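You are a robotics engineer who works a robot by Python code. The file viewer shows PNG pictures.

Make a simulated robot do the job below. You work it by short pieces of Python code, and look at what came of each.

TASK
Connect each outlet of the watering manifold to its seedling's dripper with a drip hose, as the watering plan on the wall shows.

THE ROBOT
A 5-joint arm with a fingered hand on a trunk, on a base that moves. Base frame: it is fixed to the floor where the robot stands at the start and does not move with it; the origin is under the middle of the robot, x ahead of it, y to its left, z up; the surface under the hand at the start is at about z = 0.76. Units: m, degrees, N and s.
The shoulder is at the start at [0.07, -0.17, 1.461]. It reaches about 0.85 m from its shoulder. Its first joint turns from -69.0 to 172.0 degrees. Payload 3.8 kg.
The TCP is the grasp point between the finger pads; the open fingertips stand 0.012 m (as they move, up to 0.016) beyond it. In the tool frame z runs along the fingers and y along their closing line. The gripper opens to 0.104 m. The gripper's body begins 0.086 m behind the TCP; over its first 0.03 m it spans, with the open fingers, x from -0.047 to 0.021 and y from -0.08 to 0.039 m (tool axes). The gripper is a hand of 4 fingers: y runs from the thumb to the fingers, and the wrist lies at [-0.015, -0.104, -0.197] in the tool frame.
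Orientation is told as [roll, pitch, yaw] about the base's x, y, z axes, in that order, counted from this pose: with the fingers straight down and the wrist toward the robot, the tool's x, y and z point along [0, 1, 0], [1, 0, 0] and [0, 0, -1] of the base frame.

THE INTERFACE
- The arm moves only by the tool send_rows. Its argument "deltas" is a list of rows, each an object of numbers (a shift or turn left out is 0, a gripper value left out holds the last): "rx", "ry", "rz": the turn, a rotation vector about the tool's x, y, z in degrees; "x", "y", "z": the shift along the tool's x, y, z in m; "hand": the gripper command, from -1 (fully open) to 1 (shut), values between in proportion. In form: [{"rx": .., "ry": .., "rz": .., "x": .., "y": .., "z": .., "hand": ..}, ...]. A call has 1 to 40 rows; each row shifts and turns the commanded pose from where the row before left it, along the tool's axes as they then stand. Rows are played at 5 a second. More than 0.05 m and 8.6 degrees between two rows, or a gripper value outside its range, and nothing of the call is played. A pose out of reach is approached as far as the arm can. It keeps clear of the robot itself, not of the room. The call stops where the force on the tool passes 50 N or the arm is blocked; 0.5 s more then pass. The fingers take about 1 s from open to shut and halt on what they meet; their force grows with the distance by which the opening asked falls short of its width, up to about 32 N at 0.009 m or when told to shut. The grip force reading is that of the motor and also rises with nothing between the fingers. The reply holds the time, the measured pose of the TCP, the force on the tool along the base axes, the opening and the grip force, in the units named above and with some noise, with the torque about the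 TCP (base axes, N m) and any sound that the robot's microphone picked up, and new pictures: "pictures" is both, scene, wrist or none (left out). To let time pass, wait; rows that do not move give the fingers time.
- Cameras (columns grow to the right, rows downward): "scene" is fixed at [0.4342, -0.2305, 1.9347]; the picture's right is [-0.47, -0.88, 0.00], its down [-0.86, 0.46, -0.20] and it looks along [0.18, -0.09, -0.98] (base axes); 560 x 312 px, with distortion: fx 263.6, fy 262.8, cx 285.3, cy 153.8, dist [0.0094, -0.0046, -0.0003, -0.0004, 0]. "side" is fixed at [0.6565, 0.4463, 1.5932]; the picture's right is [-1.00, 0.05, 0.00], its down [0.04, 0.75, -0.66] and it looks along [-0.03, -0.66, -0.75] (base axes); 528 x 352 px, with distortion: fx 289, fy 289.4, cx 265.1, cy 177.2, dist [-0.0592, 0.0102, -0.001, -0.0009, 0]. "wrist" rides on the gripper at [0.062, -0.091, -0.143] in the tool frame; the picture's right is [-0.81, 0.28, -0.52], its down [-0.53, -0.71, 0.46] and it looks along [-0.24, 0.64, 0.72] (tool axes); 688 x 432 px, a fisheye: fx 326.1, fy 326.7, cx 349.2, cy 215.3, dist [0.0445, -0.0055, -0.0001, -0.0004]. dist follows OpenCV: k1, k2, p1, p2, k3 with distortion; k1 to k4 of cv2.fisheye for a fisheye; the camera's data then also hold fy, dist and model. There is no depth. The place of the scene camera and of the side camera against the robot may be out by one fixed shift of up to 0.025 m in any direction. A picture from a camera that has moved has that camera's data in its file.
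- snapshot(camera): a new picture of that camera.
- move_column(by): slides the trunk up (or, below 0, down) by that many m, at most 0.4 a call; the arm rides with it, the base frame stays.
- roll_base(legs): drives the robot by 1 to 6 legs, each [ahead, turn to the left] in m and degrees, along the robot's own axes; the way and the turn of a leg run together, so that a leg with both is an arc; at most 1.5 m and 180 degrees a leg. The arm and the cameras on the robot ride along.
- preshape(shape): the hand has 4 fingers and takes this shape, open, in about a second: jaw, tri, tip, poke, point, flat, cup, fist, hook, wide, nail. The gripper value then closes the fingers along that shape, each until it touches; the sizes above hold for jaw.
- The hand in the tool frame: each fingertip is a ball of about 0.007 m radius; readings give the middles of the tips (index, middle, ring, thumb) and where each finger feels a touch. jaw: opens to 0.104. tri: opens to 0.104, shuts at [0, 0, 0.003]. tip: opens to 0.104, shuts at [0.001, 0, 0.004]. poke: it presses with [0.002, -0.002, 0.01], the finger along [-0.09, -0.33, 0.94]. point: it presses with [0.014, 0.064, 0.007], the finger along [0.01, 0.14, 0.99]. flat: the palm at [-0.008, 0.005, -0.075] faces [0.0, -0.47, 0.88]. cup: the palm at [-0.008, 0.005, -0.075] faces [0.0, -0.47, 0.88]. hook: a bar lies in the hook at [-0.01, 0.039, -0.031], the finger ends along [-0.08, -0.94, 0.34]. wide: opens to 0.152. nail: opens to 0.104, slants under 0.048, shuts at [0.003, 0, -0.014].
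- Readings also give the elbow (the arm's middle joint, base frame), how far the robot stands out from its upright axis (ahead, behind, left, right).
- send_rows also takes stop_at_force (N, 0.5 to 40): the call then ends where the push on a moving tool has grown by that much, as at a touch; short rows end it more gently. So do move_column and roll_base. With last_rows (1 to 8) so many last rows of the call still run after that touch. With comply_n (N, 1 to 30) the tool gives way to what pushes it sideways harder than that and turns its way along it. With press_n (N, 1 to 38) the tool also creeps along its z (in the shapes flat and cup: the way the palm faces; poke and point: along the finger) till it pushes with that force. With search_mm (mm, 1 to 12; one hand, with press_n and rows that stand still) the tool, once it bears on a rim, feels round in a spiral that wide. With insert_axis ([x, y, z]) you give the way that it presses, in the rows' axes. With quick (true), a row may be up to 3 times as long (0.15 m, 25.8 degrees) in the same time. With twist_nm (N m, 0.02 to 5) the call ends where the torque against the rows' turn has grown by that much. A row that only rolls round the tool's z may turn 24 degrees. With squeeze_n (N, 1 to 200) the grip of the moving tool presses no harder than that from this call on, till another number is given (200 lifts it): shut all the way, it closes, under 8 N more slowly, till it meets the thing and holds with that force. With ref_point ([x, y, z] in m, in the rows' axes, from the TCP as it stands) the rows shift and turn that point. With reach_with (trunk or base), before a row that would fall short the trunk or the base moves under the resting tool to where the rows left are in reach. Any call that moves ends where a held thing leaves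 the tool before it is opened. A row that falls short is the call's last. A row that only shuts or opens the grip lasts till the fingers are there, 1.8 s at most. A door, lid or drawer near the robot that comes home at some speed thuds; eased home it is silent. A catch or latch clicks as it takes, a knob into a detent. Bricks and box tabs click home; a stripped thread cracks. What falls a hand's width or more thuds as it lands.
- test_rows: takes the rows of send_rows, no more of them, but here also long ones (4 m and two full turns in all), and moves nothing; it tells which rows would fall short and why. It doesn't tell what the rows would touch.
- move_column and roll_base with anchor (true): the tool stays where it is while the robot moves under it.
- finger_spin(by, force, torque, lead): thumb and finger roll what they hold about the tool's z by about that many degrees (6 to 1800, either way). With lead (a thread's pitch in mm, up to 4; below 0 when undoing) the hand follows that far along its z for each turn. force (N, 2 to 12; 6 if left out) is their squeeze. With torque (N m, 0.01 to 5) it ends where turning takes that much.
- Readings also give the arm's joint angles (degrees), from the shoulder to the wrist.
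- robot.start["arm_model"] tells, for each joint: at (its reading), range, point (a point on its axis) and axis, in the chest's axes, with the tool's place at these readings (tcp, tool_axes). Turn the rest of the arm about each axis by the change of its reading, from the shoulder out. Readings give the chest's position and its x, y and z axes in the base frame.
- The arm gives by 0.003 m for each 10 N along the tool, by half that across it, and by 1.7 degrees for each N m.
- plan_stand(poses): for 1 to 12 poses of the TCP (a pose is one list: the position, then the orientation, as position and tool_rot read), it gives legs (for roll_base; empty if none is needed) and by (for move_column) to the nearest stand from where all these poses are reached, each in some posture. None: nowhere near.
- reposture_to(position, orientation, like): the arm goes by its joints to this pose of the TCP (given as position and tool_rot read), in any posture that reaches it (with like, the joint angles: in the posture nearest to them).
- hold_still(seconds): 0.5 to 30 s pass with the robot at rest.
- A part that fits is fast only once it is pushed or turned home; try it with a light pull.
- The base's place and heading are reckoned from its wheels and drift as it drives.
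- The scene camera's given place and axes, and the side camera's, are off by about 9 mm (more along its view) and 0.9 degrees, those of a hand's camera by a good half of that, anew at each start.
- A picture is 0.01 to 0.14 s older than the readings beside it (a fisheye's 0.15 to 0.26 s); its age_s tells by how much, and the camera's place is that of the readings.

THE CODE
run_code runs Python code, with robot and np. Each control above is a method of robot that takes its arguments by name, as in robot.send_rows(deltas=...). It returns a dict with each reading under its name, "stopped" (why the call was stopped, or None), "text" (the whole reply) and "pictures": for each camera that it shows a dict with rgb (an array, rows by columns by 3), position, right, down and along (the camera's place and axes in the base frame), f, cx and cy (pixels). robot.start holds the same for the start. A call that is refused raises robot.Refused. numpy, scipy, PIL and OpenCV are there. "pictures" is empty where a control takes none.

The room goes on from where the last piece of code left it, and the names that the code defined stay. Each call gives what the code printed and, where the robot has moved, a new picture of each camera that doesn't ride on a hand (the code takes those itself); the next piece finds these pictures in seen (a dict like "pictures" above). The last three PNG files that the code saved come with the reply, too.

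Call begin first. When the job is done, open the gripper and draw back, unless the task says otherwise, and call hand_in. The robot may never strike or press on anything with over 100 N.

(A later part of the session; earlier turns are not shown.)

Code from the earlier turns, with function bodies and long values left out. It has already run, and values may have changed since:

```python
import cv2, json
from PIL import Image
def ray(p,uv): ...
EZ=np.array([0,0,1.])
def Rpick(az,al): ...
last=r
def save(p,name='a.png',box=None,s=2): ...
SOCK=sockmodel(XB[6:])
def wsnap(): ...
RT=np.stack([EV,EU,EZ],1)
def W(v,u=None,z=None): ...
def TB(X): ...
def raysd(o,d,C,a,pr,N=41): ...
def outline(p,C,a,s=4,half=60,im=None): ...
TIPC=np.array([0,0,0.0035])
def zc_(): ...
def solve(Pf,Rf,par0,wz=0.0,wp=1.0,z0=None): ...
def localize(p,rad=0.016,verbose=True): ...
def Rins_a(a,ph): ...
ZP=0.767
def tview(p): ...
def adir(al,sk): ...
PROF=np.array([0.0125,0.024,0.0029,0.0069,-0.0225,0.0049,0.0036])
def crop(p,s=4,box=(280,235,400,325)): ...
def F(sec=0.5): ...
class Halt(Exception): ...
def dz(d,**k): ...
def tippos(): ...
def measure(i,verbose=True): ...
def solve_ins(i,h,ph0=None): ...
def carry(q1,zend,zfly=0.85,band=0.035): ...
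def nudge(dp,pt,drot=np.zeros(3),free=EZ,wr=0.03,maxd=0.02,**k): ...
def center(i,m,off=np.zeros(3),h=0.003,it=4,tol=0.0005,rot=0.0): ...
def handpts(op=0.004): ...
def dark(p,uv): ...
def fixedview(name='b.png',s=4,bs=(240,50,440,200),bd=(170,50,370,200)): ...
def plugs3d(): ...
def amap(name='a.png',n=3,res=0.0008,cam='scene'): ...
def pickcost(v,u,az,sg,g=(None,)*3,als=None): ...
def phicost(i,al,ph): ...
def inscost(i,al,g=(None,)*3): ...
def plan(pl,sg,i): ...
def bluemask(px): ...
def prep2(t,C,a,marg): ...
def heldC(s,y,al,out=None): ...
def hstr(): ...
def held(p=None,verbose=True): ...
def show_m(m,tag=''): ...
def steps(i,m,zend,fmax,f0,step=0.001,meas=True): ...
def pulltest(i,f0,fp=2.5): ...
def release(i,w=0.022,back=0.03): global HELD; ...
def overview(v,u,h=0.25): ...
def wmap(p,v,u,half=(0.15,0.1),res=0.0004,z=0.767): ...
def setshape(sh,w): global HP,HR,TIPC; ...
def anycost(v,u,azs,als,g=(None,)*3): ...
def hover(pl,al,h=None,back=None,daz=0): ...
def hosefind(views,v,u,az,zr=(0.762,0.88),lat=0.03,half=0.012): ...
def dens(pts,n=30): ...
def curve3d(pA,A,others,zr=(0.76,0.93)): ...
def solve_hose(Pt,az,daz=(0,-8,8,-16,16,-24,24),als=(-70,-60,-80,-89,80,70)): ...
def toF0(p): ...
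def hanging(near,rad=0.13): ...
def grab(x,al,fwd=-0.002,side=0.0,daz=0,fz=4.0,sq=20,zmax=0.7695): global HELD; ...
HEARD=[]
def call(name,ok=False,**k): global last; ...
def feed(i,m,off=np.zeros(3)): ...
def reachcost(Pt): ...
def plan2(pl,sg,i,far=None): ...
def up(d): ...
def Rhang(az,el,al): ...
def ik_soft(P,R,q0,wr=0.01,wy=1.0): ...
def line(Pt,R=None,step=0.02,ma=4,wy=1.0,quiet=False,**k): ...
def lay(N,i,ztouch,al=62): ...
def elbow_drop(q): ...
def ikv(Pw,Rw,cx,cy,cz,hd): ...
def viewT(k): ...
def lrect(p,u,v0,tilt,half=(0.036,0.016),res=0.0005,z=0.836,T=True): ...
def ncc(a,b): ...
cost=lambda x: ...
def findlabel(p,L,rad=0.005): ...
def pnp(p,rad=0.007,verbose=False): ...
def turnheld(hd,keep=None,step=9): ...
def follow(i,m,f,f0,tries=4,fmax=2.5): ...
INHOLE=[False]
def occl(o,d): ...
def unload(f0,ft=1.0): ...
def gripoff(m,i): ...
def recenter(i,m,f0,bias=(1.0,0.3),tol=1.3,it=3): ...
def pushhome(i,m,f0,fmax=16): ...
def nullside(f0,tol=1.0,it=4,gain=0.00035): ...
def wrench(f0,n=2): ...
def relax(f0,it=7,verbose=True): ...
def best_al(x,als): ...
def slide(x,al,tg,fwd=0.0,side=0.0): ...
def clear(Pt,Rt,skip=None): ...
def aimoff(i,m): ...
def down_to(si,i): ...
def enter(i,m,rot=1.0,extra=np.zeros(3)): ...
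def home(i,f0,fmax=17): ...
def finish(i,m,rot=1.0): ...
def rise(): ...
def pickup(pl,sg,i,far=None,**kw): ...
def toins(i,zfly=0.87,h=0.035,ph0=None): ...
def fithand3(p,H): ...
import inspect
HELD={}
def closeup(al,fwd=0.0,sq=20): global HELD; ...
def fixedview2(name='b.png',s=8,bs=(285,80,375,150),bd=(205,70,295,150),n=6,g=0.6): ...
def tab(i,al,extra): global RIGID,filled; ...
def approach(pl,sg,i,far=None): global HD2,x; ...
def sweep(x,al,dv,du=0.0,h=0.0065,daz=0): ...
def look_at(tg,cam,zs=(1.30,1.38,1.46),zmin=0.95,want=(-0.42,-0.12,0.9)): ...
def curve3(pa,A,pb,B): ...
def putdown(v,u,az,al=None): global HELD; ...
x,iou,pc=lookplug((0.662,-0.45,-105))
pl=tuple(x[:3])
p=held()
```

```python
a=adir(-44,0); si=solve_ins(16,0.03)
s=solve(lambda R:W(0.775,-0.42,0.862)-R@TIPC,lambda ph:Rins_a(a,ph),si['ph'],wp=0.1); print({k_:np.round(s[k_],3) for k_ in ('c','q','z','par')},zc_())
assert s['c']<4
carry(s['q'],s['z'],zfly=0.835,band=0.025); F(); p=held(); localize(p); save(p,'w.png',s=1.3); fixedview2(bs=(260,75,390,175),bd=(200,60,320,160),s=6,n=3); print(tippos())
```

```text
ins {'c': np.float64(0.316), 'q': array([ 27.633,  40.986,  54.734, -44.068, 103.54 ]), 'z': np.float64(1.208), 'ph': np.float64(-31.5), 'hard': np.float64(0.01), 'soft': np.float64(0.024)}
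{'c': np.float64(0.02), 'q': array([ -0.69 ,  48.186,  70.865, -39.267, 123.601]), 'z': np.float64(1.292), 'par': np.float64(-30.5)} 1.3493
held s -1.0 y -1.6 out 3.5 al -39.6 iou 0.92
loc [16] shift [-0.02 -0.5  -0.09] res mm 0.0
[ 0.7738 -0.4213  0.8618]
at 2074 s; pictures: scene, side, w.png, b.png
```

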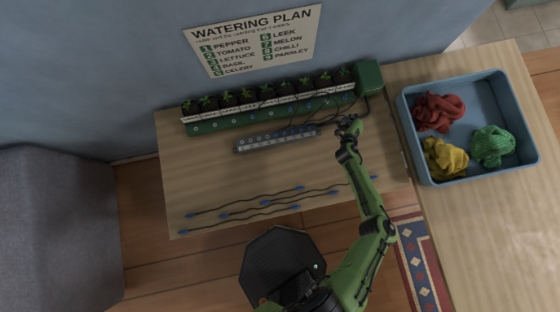

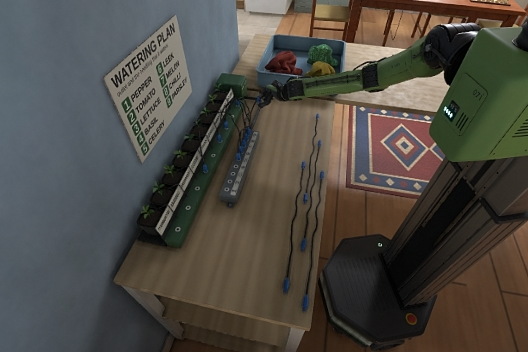

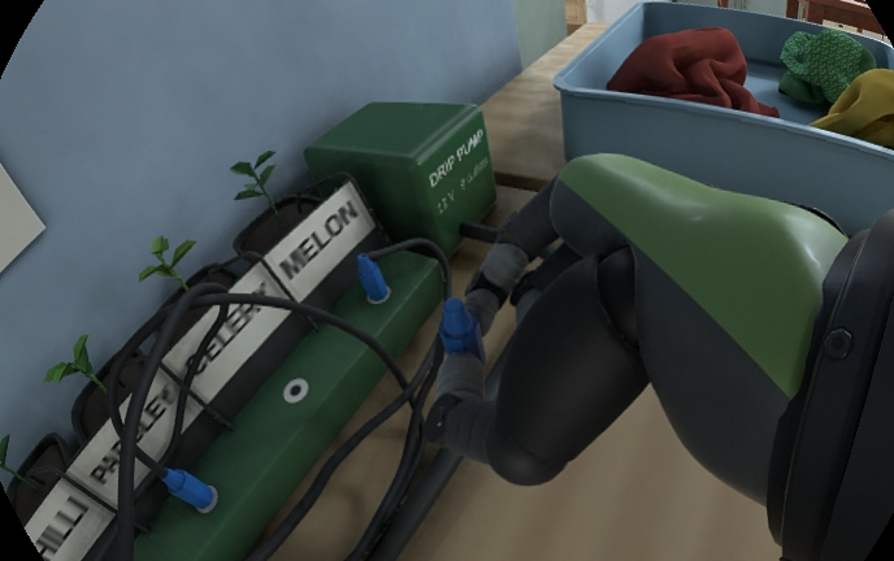

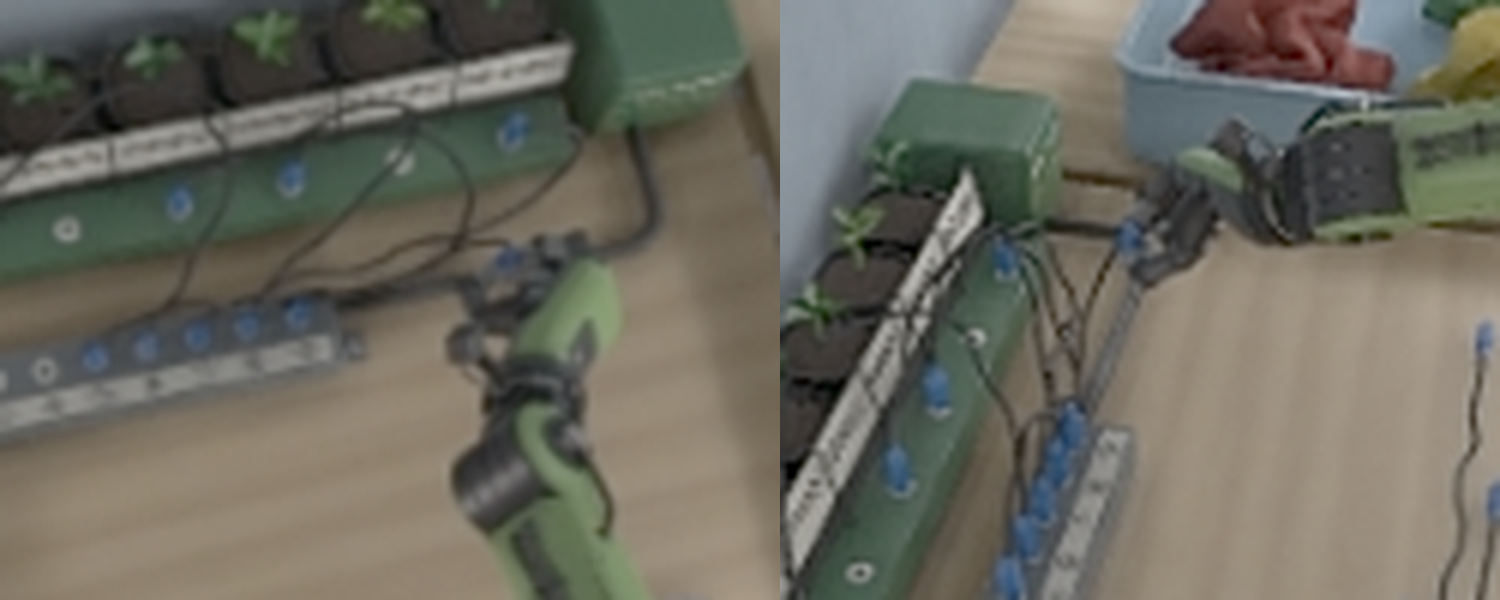

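```python
a=adir(-42,0)
s=solve(lambda R:W(0.80,-0.375,0.858)-R@TIPC,lambda ph:Rins_a(a,ph),-30,wp=0.3); print({k_:np.round(s[k_],3) for k_ in ('c','q','z','par')},zc_(),clear(TB(s['P']),RT.T@s['R']))
assert s['c']<4
carry(s['q'],s['z'],zfly=0.828,band=0.012); print(F().round(1))
s=solve(lambda R:W(0.845,-0.375,0.852)-R@TIPC,lambda ph:Rins_a(a,ph),-30,wp=0.3); print({k_:np.round(s[k_],3) for k_ in ('c','q','z','par')},zc_(),clear(TB(s['P']),RT.T@s['R']))
assert s['c']<4
carry(s['q'],s['z'],zfly=0.822,band=0.012); print(F().round(1))
p=held(); localize(p); save(p,'w.png',s=1.3); fixedview2(bs=(260,75,390,175),bd=(200,60,320,160),s=6,n=3); print(tippos())
```

```text
{'c': np.float64(0.06), 'q': array([  5.966,  44.017,  72.55 , -45.909, 115.321]), 'z': np.float64(1.276), 'par': np.float64(-30.0)} 1.2886 (np.float64(0.05153280325053757), np.float64(0.05104770021830953))
[-0.  -0.1  0.4]
{'c': np.float64(0.037), 'q': array([ 17.612,  41.265,  62.332, -44.943, 107.579]), 'z': np.float64(1.252), 'par': np.float64(-31.0)} 1.2794 (np.float64(0.05477386907928524), np.float64(0.05500000000000001))
[-0.4 -0.2  0.1]
held s -0.9 y -1.6 out 3.2 al -42.2 iou 0.93
loc [16] shift [0.76 0.07 0.13] res mm 0.0
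[ 0.8456 -0.3773  0.8529]
at 2080 s; pictures: scene, side, w.png, b.png
```

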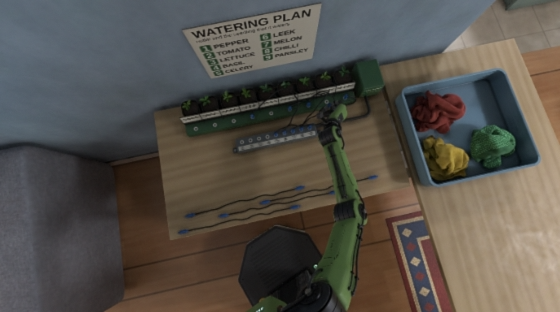

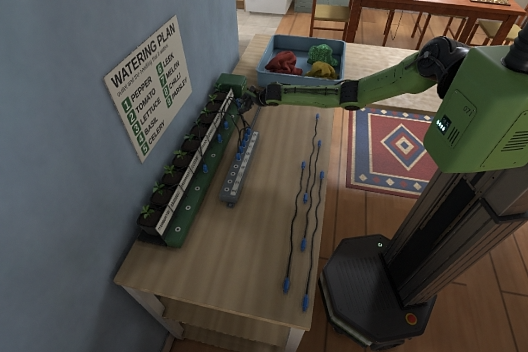

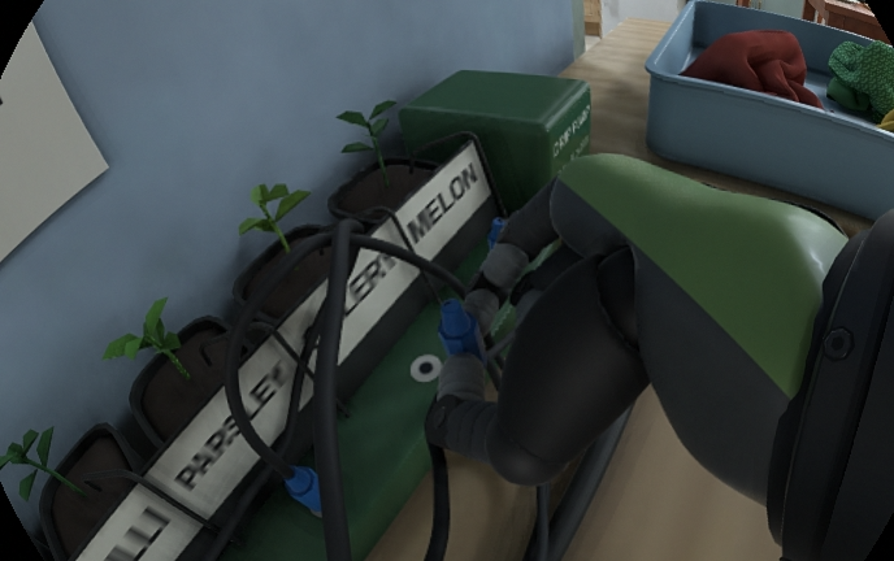

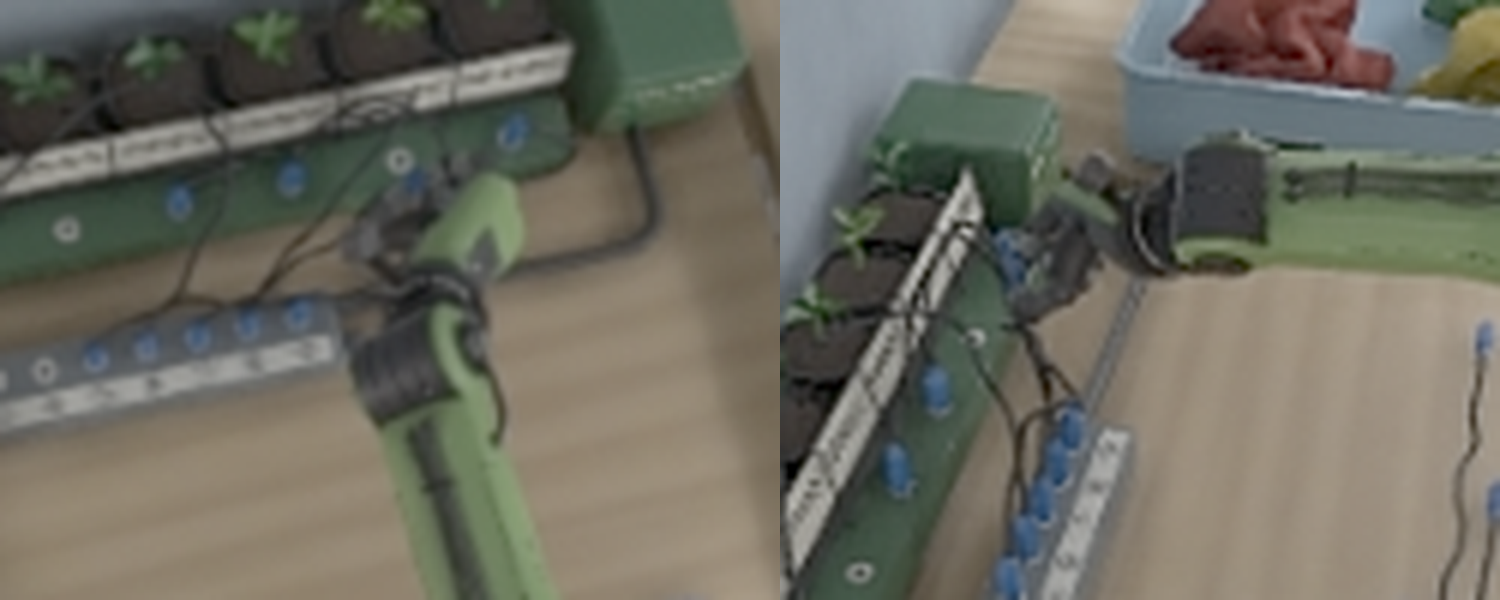

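```python
si=solve_ins(16,0.022,ph0=-30); carry(si['q'],si['z'],zfly=0.815,band=0.012); print(F().round(1)); m=measure(16); print(m['ids']); save(m['p'],'w.png',s=1.3); fixedview2(bs=(260,75,390,175),bd=(200,60,320,160),s=6,n=3)
```

```text
ins {'c': np.float64(0.028), 'q': array([ 29.24 ,  39.802,  49.736, -41.316, 100.324]), 'z': np.float64(1.22), 'ph': np.float64(-31.5), 'hard': np.float64(0.009), 'soft': np.float64(0.024)}
[-0.5  0.2  0.3]
 tip-socket [-3.6 -1.4 21.9] tilt [-2.2 -0.6] | s -0.6 y -1.6 out 2.9 al -44.5 iou 0.93 rings 2
['L17', 'L17']
at 2085 s; pictures: scene, side, w.png, b.png
```

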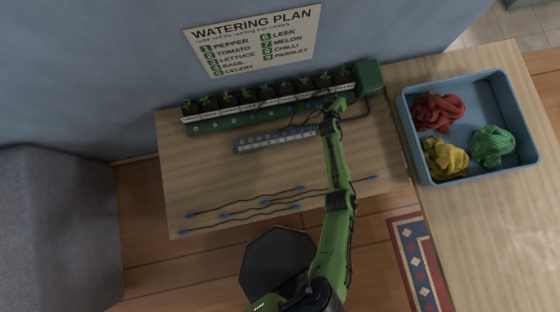

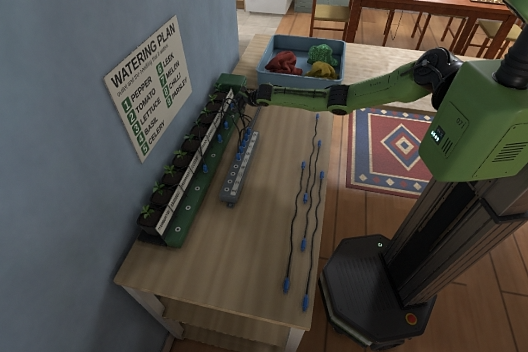

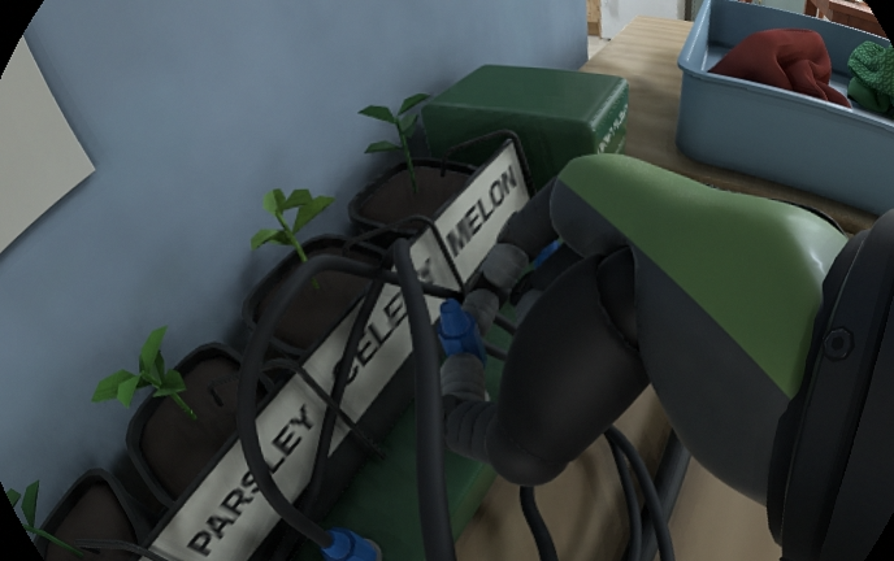

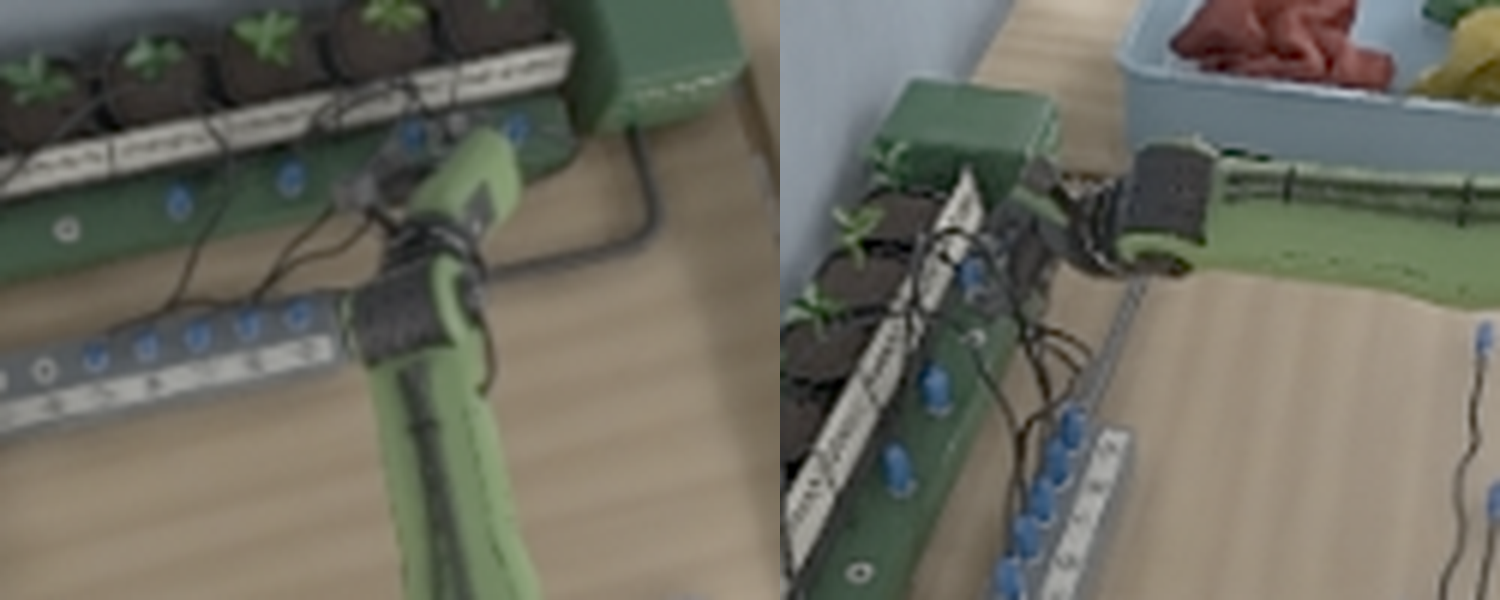

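```python
ent,m,f0=enter(16,m,1.0); print(ent); save(m['p'],'w.png',s=1.3)
```

```text
centered tip-socket [ 0.7  0.3 15.9] tilt [-0.5 -0.3] | s -0.8 y -1.6 out 2.6 al -44.9 iou 0.91 rings 2
centered tip-socket [ 3.8  1.5 -6.8] tilt [12.1  3.5] | s 10.1 y -1.6 out -0.8 al -31.7 iou 0.59 rings 2

Traceback (most recent call last):
  File "code108", line 15, in enter
    m,f=steps(i,m,zc-0.0035,3.0,f0); depth=z0+zc-(m['P']+m['R']@HELD['C'])[2]
        ~~~~~^^^^^^^^^^^^^^^^^^^^^^
  File "code61", line 7, in steps
    print(log); m=measure(i); return m,f
                  ~~~~~~~^^^
  File "code41", line 22, in measure
    p=held(verbose=False); pc,ids=pnp(p); P,R=cpose(pc); a=adir(HELD['al'],0); pt=HELD['C']+a*PROF[1]; tip=P+R@pt; aw=R@a
  File "code58", line 28, in held
    if H['iou']<0.55 or abs(H['s'])>0.012 or abs(H['y'])>0.007 or abs(H['out'])>0.007: raise Halt(f'held fit bad {H}')
                                                                                       ^^^^^^^^^^^^^^^^^^^^^^^^^^^^^^^
Halt: held fit bad {'s': np.float64(0.01651805266108879), 'y': -0.0016249999999999997, 'out': np.float64(-0.0008700004229076228), 'al': np.float64(-24.31432966582784), 'C': array([-0.0051, -0.0016,  0.0007]), 'iou': np.float64(0.6150076648073959), 'dr': np.float64(-0.328783648010301)}
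at 2090 s; pictures: scene, side
```

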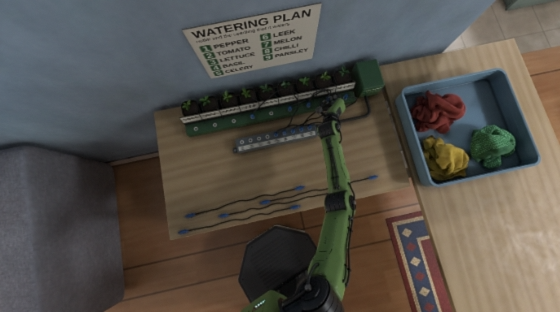

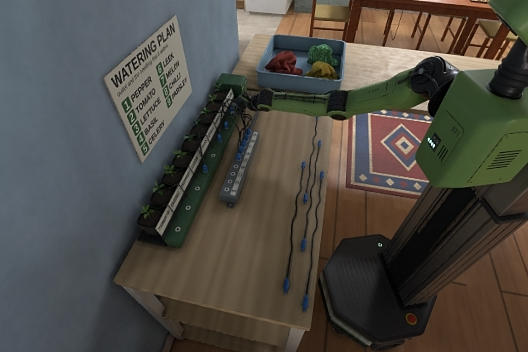

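```python
print(F().round(1)); p=wsnap(); save(p,'w.png',s=1.3); save(crop(p,5,(300,205,430,335)),'a.png',s=1); print(last['fingertips'],last['touch'],last['width'],tippos())
```

```text
[-0.3  0.1  0.6]
[[0.0032, 0.0105, -0.0135], [-0.0092, -0.0021, -0.0596], [-0.0249, -0.0056, -0.0664], [0.0029, -0.0138, -0.0146]] [[0.0018, 0.0045, -0.0116], None, None, [0.0018, -0.0078, -0.0123]] 0.0078 [ 0.8844 -0.385   0.8226]
at 2090 s; pictures: scene, side, w.png, a.png
```

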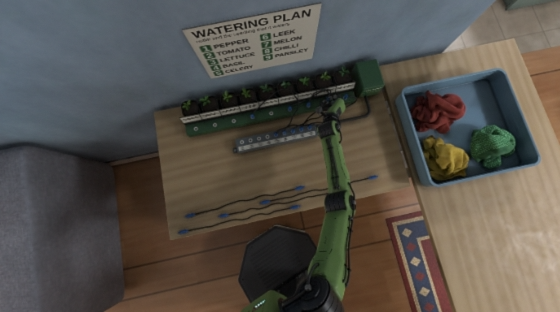

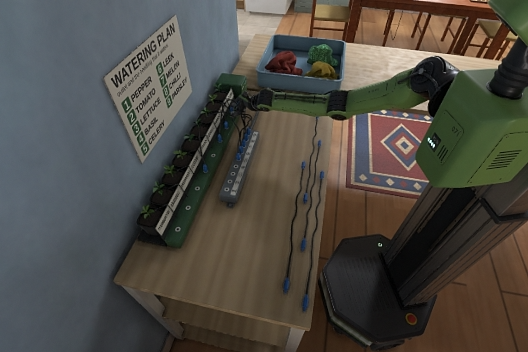

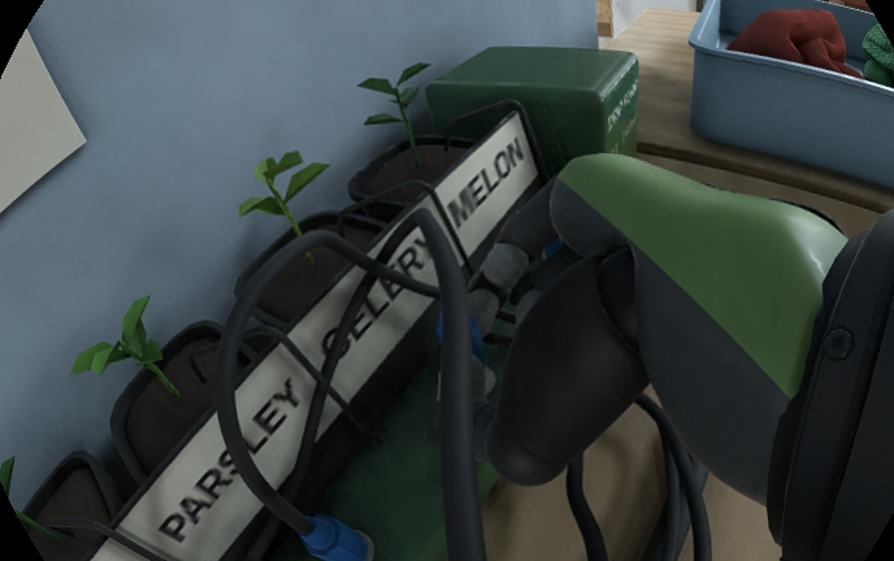

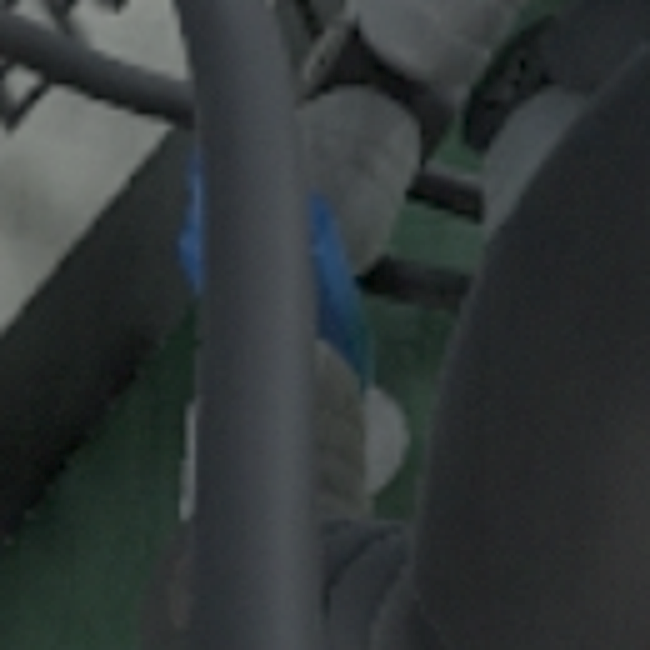

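```python
BLIND=[False]
def held(p=None,verbose=True):
    p=p or wsnap()
    if BLIND[0]:
        if not(0.004<last['width']<0.014): raise Halt('width changed %s'%last['width'])
        return p
    H=fithand3(p,HELD)
    if H['iou']<0.72 or abs(H['s'])>0.012 or abs(H['y'])>0.007 or abs(H['out'])>0.007: raise Halt(f'held fit bad {H}')
    HELD.update(H)
    if verbose: print('held',hstr())
    return p
HELD.update(s=-0.0008,y=-0.0016,out=0.0026,al=-44.9,C=heldC(-0.0008,-0.0016,-44.9,0.0026)); BLIND[0]=True
m=measure(16); m=center(16,m,off=aimoff(16,m),h=0.003,tol=0.0006); f0=F()
m,f=steps(16,m,-0.0055,3.0,f0); save(crop(m['p'],5,(300,205,430,335)),'a.png',s=1)
```

```text
tip-socket [-0.3  0.4  3.4] tilt [-0.4 -0.4] | s -0.8 y -1.6 out 2.6 al -44.9 iou 0.59 rings 2
centered tip-socket [ 0.8 -0.6  3.4] tilt [-0.2 -0.4] | s -0.8 y -1.6 out 2.6 al -44.9 iou 0.59 rings 2
 2.4:(-0.0,-0.3,-0.1) 1.4:(0.7,0.0,0.5) 0.4:(-0.2,0.0,0.2) -0.6:(0.5,0.1,0.5) -1.6:(0.7,0.2,0.7) -2.6:(3.5,-2.4,2.3)
 tip-socket [ 1.7 -0.2 -1.1] tilt [-0.3 -0.4] | s -0.8 y -1.6 out 2.6 al -44.9 iou 0.59 rings 2
at 2100 s; pictures: scene, side, a.png
```

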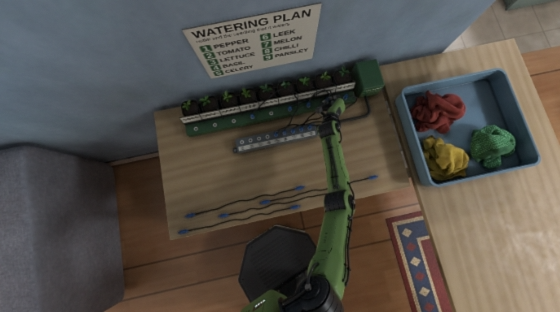

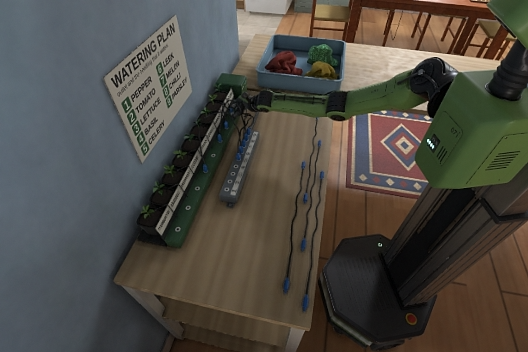

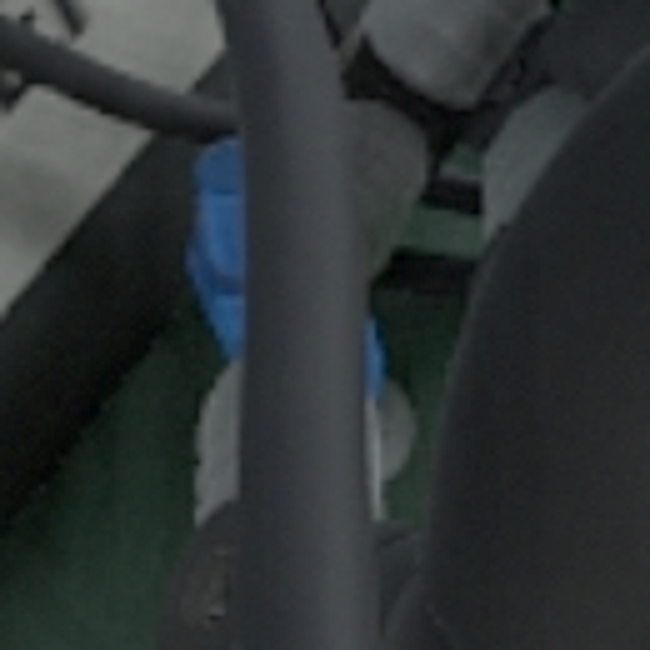

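```python
i=16
for k in range(3):
    n=np.linalg.norm(f[:2]); dz(0.0012); nudge(RT@np.r_[f[:2]/n*0.0011,0],m['pt']); m=measure(i,False)
    m,f=steps(i,m,-0.0055,3.0,f0)
    if m['d'][2]<-3.8 or (f[2]<3 and np.linalg.norm(f[:2])<4) or np.linalg.norm(f[:2])<0.5: break
save(crop(m['p'],5,(300,205,430,335)),'a.png',s=1)
```

```text
-1.6:(1.3,-0.7,1.9) -2.6:(1.5,-1.6,2.5) -3.6:(1.0,-0.9,3.4)
 tip-socket [ 2.2 -1.2 -3. ] tilt [-0.3 -0.5] | s -0.8 y -1.6 out 2.6 al -44.9 iou 0.59 rings 2
 -3.2:(1.9,0.5,2.6) -4.2:(0.7,0.7,3.2)
 tip-socket [ 2.3 -0.6 -2.2] tilt [-0.2 -0.4] | s -0.8 y -1.6 out 2.6 al -44.9 iou 0.59 rings 2
 -3.6:(1.6,-1.0,3.5)
 tip-socket [ 2.9 -0.7 -2.7] tilt [-0.4 -0.4] | s -0.8 y -1.6 out 2.6 al -44.9 iou 0.59 rings 2
at 2117 s; pictures: scene, side, a.png
```

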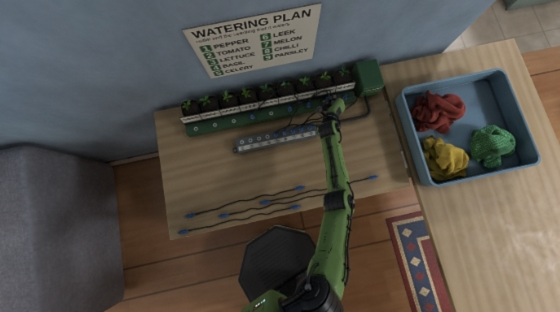

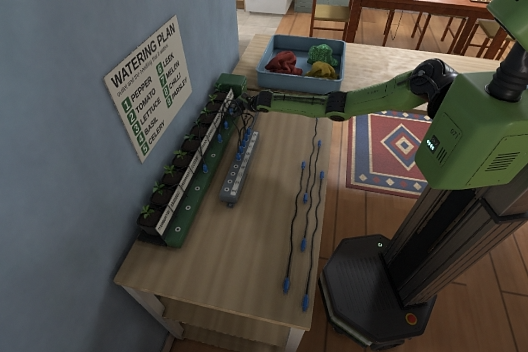

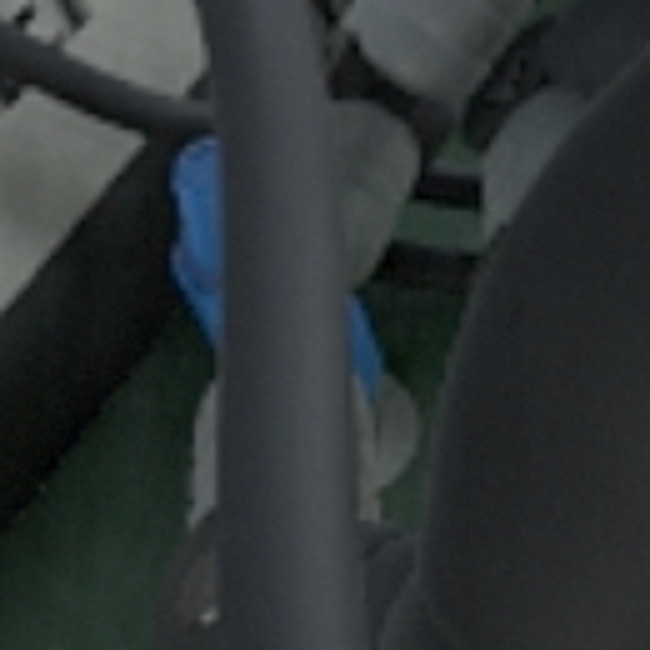

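```python
OCCX=[None]
src=inspect.getsource(fithand3).replace("occ=occl(D[0],D[1])","occ=occl(D[0],D[1])\n        if OCCX[0] is not None: px=proj(t,D[0]+D[1]*0.15)[:,0]; occ=occ|((px>OCCX[0][0])&(px<OCCX[0][1]))")
exec(src); OCCX[0]=(342,374); BLIND[0]=False
m=measure(16); print(gripoff(m,16).round(1), (F()-f0)@RT); save(outline(tview(m['p']),HELD['C'],adir(HELD['al'],0),5,60),'a.png',s=1)
```

```text
tip-socket [ 1.3 -1.  -4.7] tilt [-5.2 -1.9] | s 1.0 y -1.7 out 3.2 al -49.9 iou 0.89 rings 2
[ 3.5 -0.2 19.2] [ 1.5378 -1.1356  3.73  ]
at 2117 s; pictures: scene, side, a.png
```

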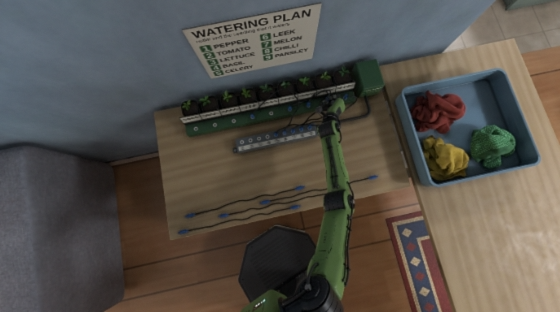

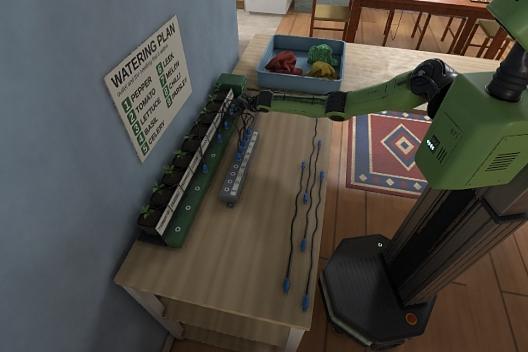

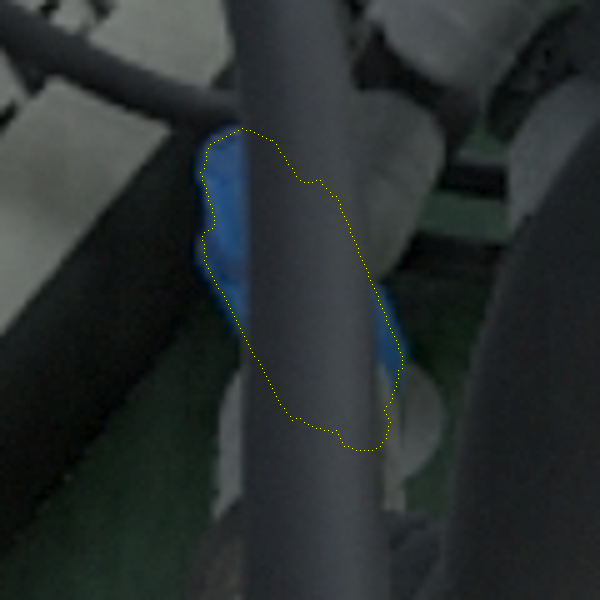

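```python
nudge(RT@np.array([-0.0024,-0.0002,0]),HELD['C']); m=measure(16); print(gripoff(m,16).round(1), ((F()-f0)@RT).round(1))
HEARD.clear(); INHOLE[0]=True
for k in range(5):
    dz(-0.0014); f=(F()-f0)@RT; print(f.round(1))
    if HEARD or f[2]>15 or np.linalg.norm(f[:2])>5: break
OCCX[0]=(345,380); m=measure(16); print(gripoff(m,16).round(1)); save(outline(tview(m['p']),HELD['C'],adir(HELD['al'],0),5,60),'a.png',s=1)
```

```text
tip-socket [ 1.  -1.  -3.3] tilt [-2.5 -1.2] | s -0.6 y -1.7 out 2.6 al -47.3 iou 0.80 rings 2
[ 2.1 -0.5 20.7] [ 4.3 -1.   3.2]
[ 3.6 -0.5  2.5]
[ 4.  -1.1  4.2]
[ 4.2 -0.3  5.6]
[ 3.3 -1.   6.5]
[ 3.1 -1.5  8.7]
Traceback (most recent call last):
  File "code170", line 7, in <module>
    OCCX[0]=(345,380); m=measure(16); print(gripoff(m,16).round(1)); save(outline(tview(m['p']),HELD['C'],adir(HELD['al'],0),5,60),'a.png',s=1)
                         ~~~~~~~^^^^
  File "code41", line 22, in measure
    p=held(verbose=False); pc,ids=pnp(p); P,R=cpose(pc); a=adir(HELD['al'],0); pt=HELD['C']+a*PROF[1]; tip=P+R@pt; aw=R@a
  File "code167", line 9, in held
    if H['iou']<0.72 or abs(H['s'])>0.012 or abs(H['y'])>0.007 or abs(H['out'])>0.007: raise Halt(f'held fit bad {H}')
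                                                                                       ^^^^^^^^^^^^^^^^^^^^^^^^^^^^^^^
Halt: held fit bad {'s': np.float64(0.0003163861278438418), 'y': -0.0015249999999999999, 'out': np.float64(0.0023259831009841605), 'al': np.float64(-51.041079090961354), 'C': array([ 0.0037, -0.0015, -0.012 ]), 'iou': np.float64(0.6847621682434895), 'dr': np.float64(0.4955253109322797)}
at 2124 s; pictures: scene, side
```

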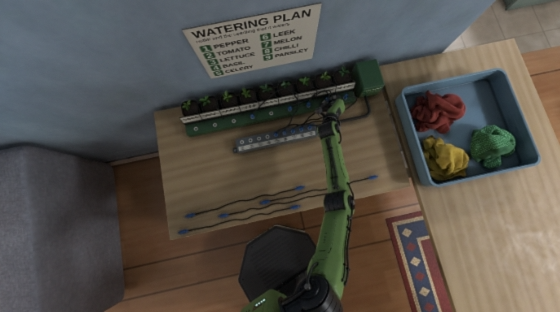

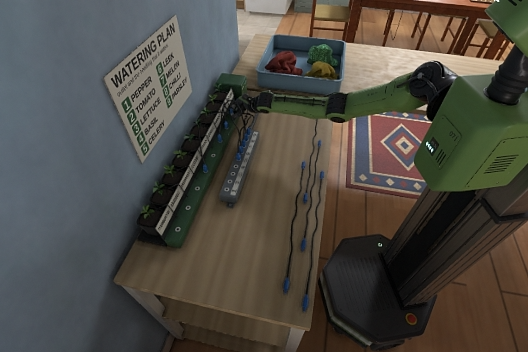

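```python
p=wsnap(); im=crop(p,6,(310,215,420,325)); save((255*(im/255.)**0.7).astype(np.uint8),'a.png',s=1); BLIND[0]=True; m=measure(16); print(gripoff(m,16).round(1),((F()-f0)@RT).round(1),last['touch'],last['moment'])
```

```text
tip-socket [ 1.3 -1.1 -6.4] tilt [-2.3 -1.3] | s -0.6 y -1.7 out 2.6 al -47.3 iou 0.80 rings 2
[ 2.2 -0.5 17.6] [ 3.  -1.5  8.6] [[0.0008, 0.0045, -0.0077], None, None, [0.0009, -0.0083, -0.0105]] [-0.03, 0.1, 0.0]
at 2125 s; pictures: scene, side, a.png
```

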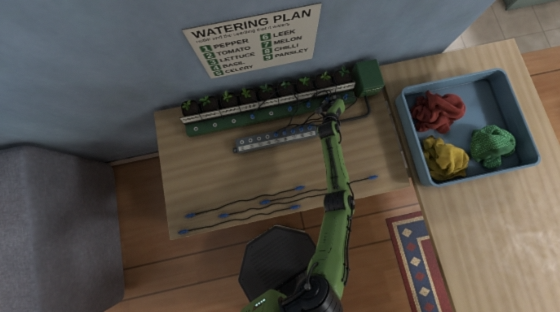

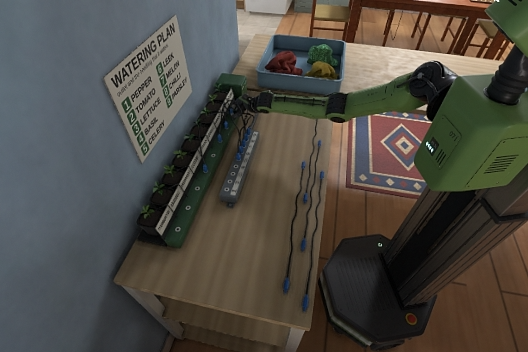

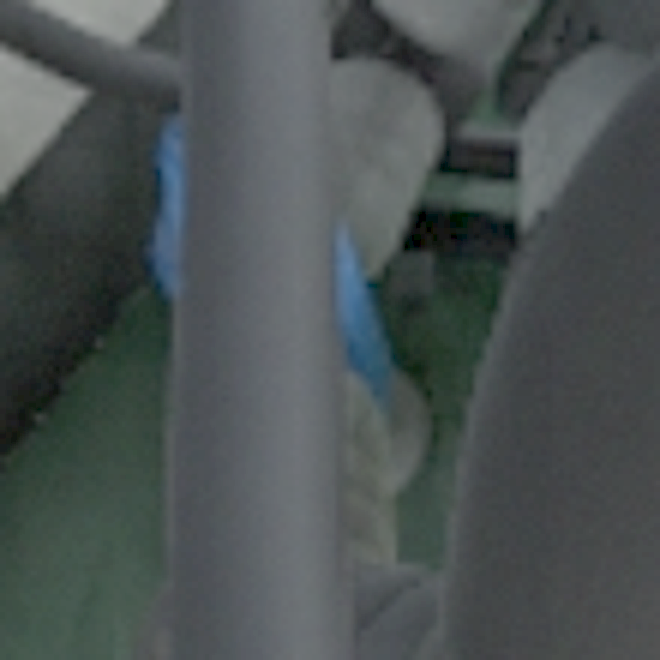

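```python
ok,m=home(16,f0); print(ok); p=wsnap(); im=crop(p,6,(310,215,420,325)); save((255*(im/255.)**0.7).astype(np.uint8),'a.png',s=1)
```

```text
push 9.2 10.6 11.7 13.0 14.0 14.9 15.3 16.7 18.6 F [ 0.7 -1.1 19.1] grip [-2.4  1.4  8.5] ytilt 16.6 tip-socket [ -0.1  -5.4 -14.4] tilt [  5.4 -16.5] | s -0.6 y -1.7 out 2.6 al -47.3 iou 0.80 rings 0
False
at 2167 s; pictures: scene, side, a.png
```

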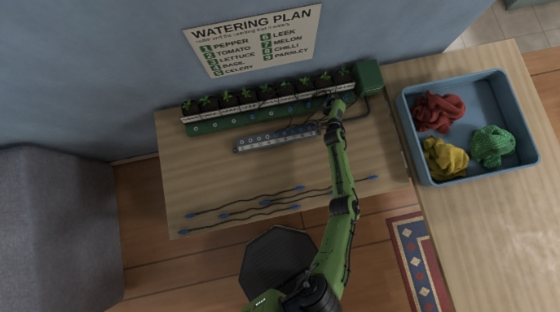

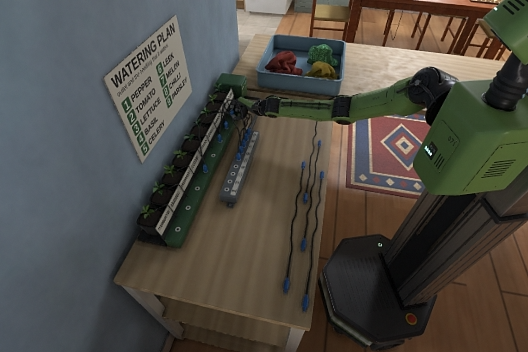

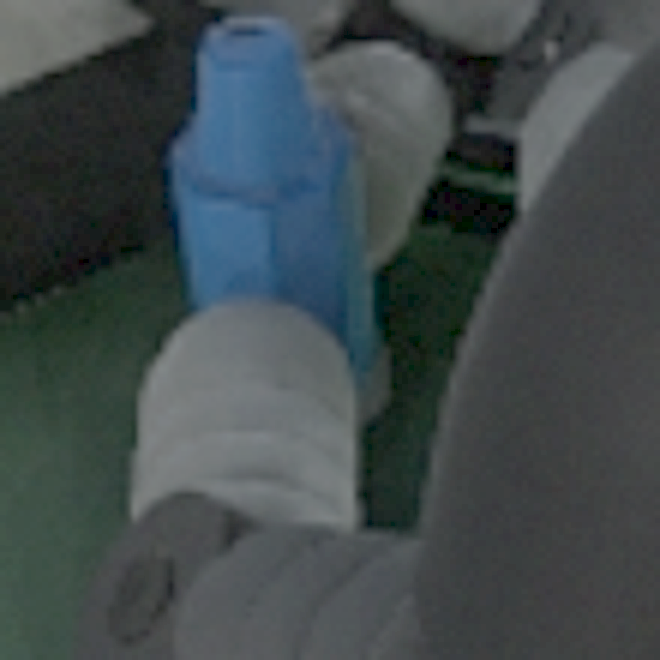

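```python
print(F().round(1),last['touch'],last['fingertips'],last['moment'],last['width']); p1=wsnap(); save(p1,'w.png',s=1.3)
f=unload(f0,2.0); print(f.round(1),last['touch'],last['fingertips'],last['moment'],last['width'],tippos())
p=wsnap(); im=crop(p,6,(310,205,420,325)); save((255*(im/255.)**0.7).astype(np.uint8),'a.png',s=1); fixedview2(bs=(280,80,370,150),bd=(200,80,290,150),s=8,n=4)
```

```text
[-0.6 -1.3 20.4] [[0.0037, 0.0072, -0.0111], None, None, [0.0023, -0.0111, -0.0082]] [[0.0037, 0.0121, -0.0128], [-0.0092, -0.0021, -0.0596], [-0.025, -0.0035, -0.0662], [0.0059, -0.0119, -0.0144]] [0.11, 0.32, -0.14] 0.007
[-0.1  1.4  2. ] [[0.0039, 0.0067, -0.0119], None, None, [0.0029, -0.0069, -0.0078]] [[0.0046, 0.0107, -0.0116], [-0.0092, -0.0021, -0.0596], [-0.0247, -0.0041, -0.0665], [0.0059, -0.0119, -0.0144]] [0.12, 0.04, -0.05] 0.0064 [ 0.8821 -0.384   0.808 ]
at 2175 s; pictures: scene, side, w.png, a.png, b.png
```

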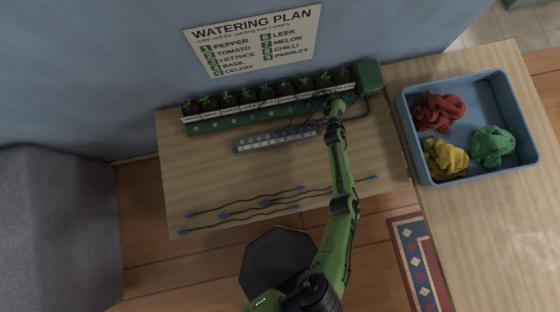

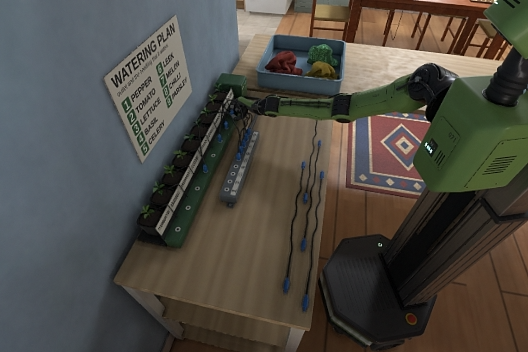

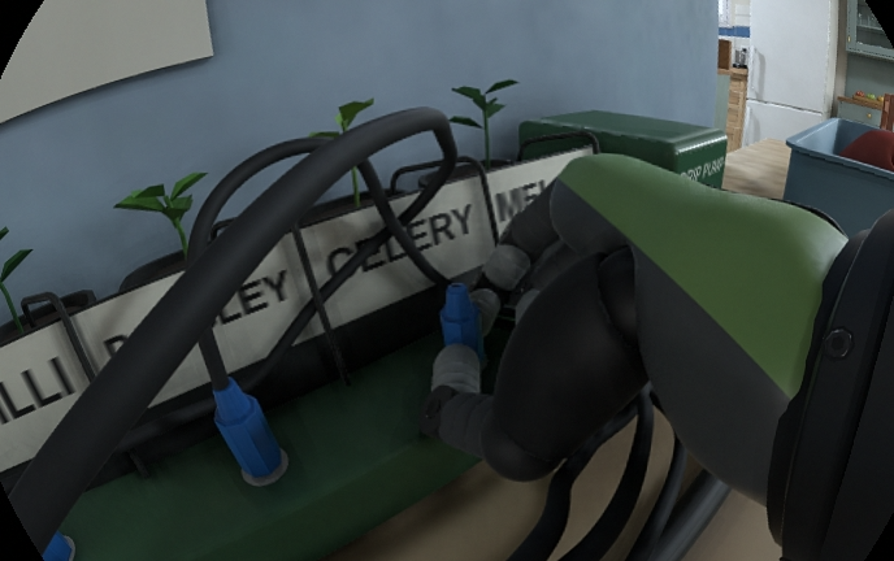

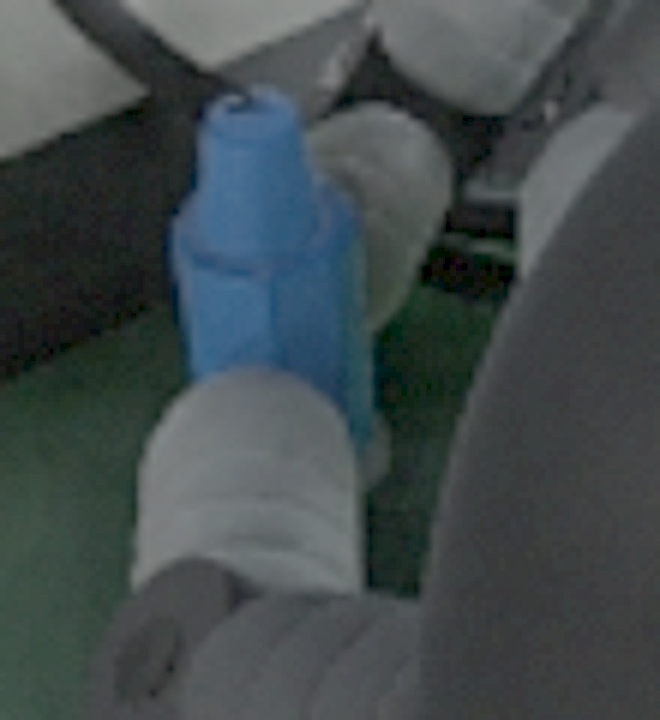

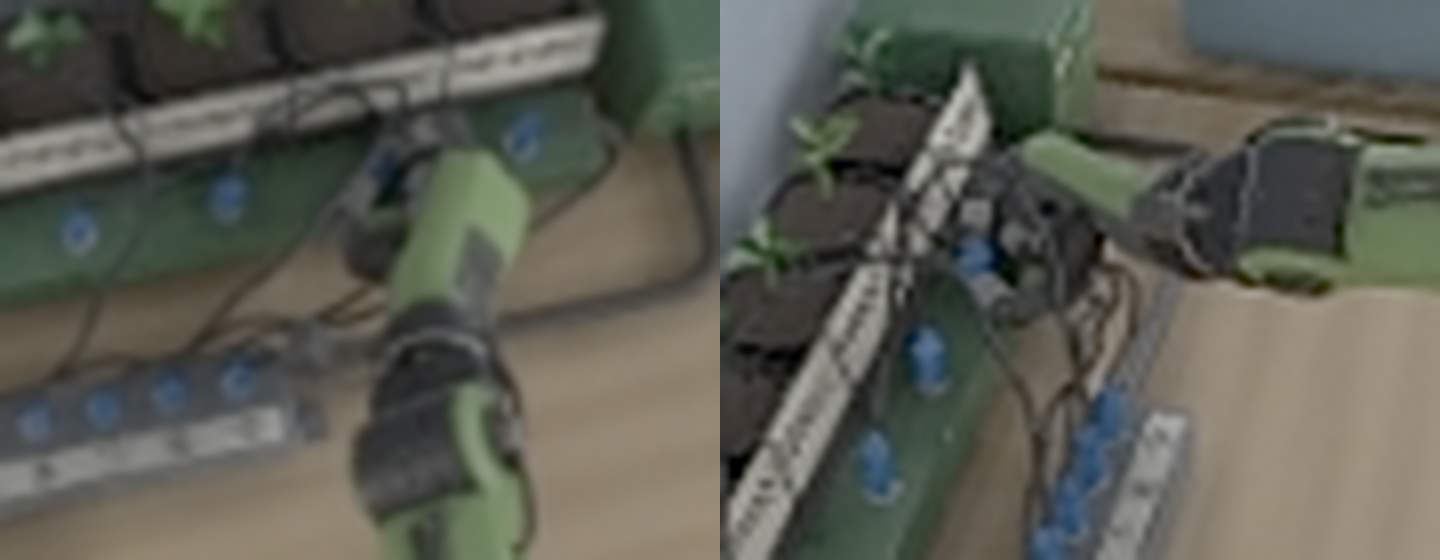

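```python
BLIND[0]=False; OCCX[0]=None
ps=[wsnap() for _ in range(4)]; p=ps[0]; p['rgb']=np.mean([q['rgb'] for q in ps],0).astype(np.uint8); pc,ids=pnp(p,verbose=True)
def overlay(pc,poses,box,s=6,g=0.6):
    x0,y0,x1,y1=box
    im=np.array(Image.fromarray(pc['rgb']).crop(box).resize(((x1-x0)*s,(y1-y0)*s),Image.BICUBIC)); im=(255*(im/255.)**g).astype(np.uint8)
    gx,gy=np.meshgrid(np.arange(0,im.shape[1],2),np.arange(0,im.shape[0],2)); uv=np.c_[(gx.ravel()+.5)/s-.5+x0,(gy.ravel()+.5)/s-.5+y0]; rr=ray(pc,uv)
    for C,a in poses:
        mm=raysd(pc['position'],rr,C,a,PROF,25).reshape(gx.shape)<0
        for cc in cv2.findContours(mm.astype(np.uint8),cv2.RETR_EXTERNAL,cv2.CHAIN_APPROX_NONE)[0]:
            for pt in cc[::3,0]: im[pt[1]*2,pt[0]*2]=(255,255,0)
    return im
save(overlay(pc,[(SOCK[i]+[0,0,0.0125],-EZ) for i in (15,16)],(140,200,440,400),s=4),'a.png',s=1)
```

```text
at 2175 s; pictures: a.png
```

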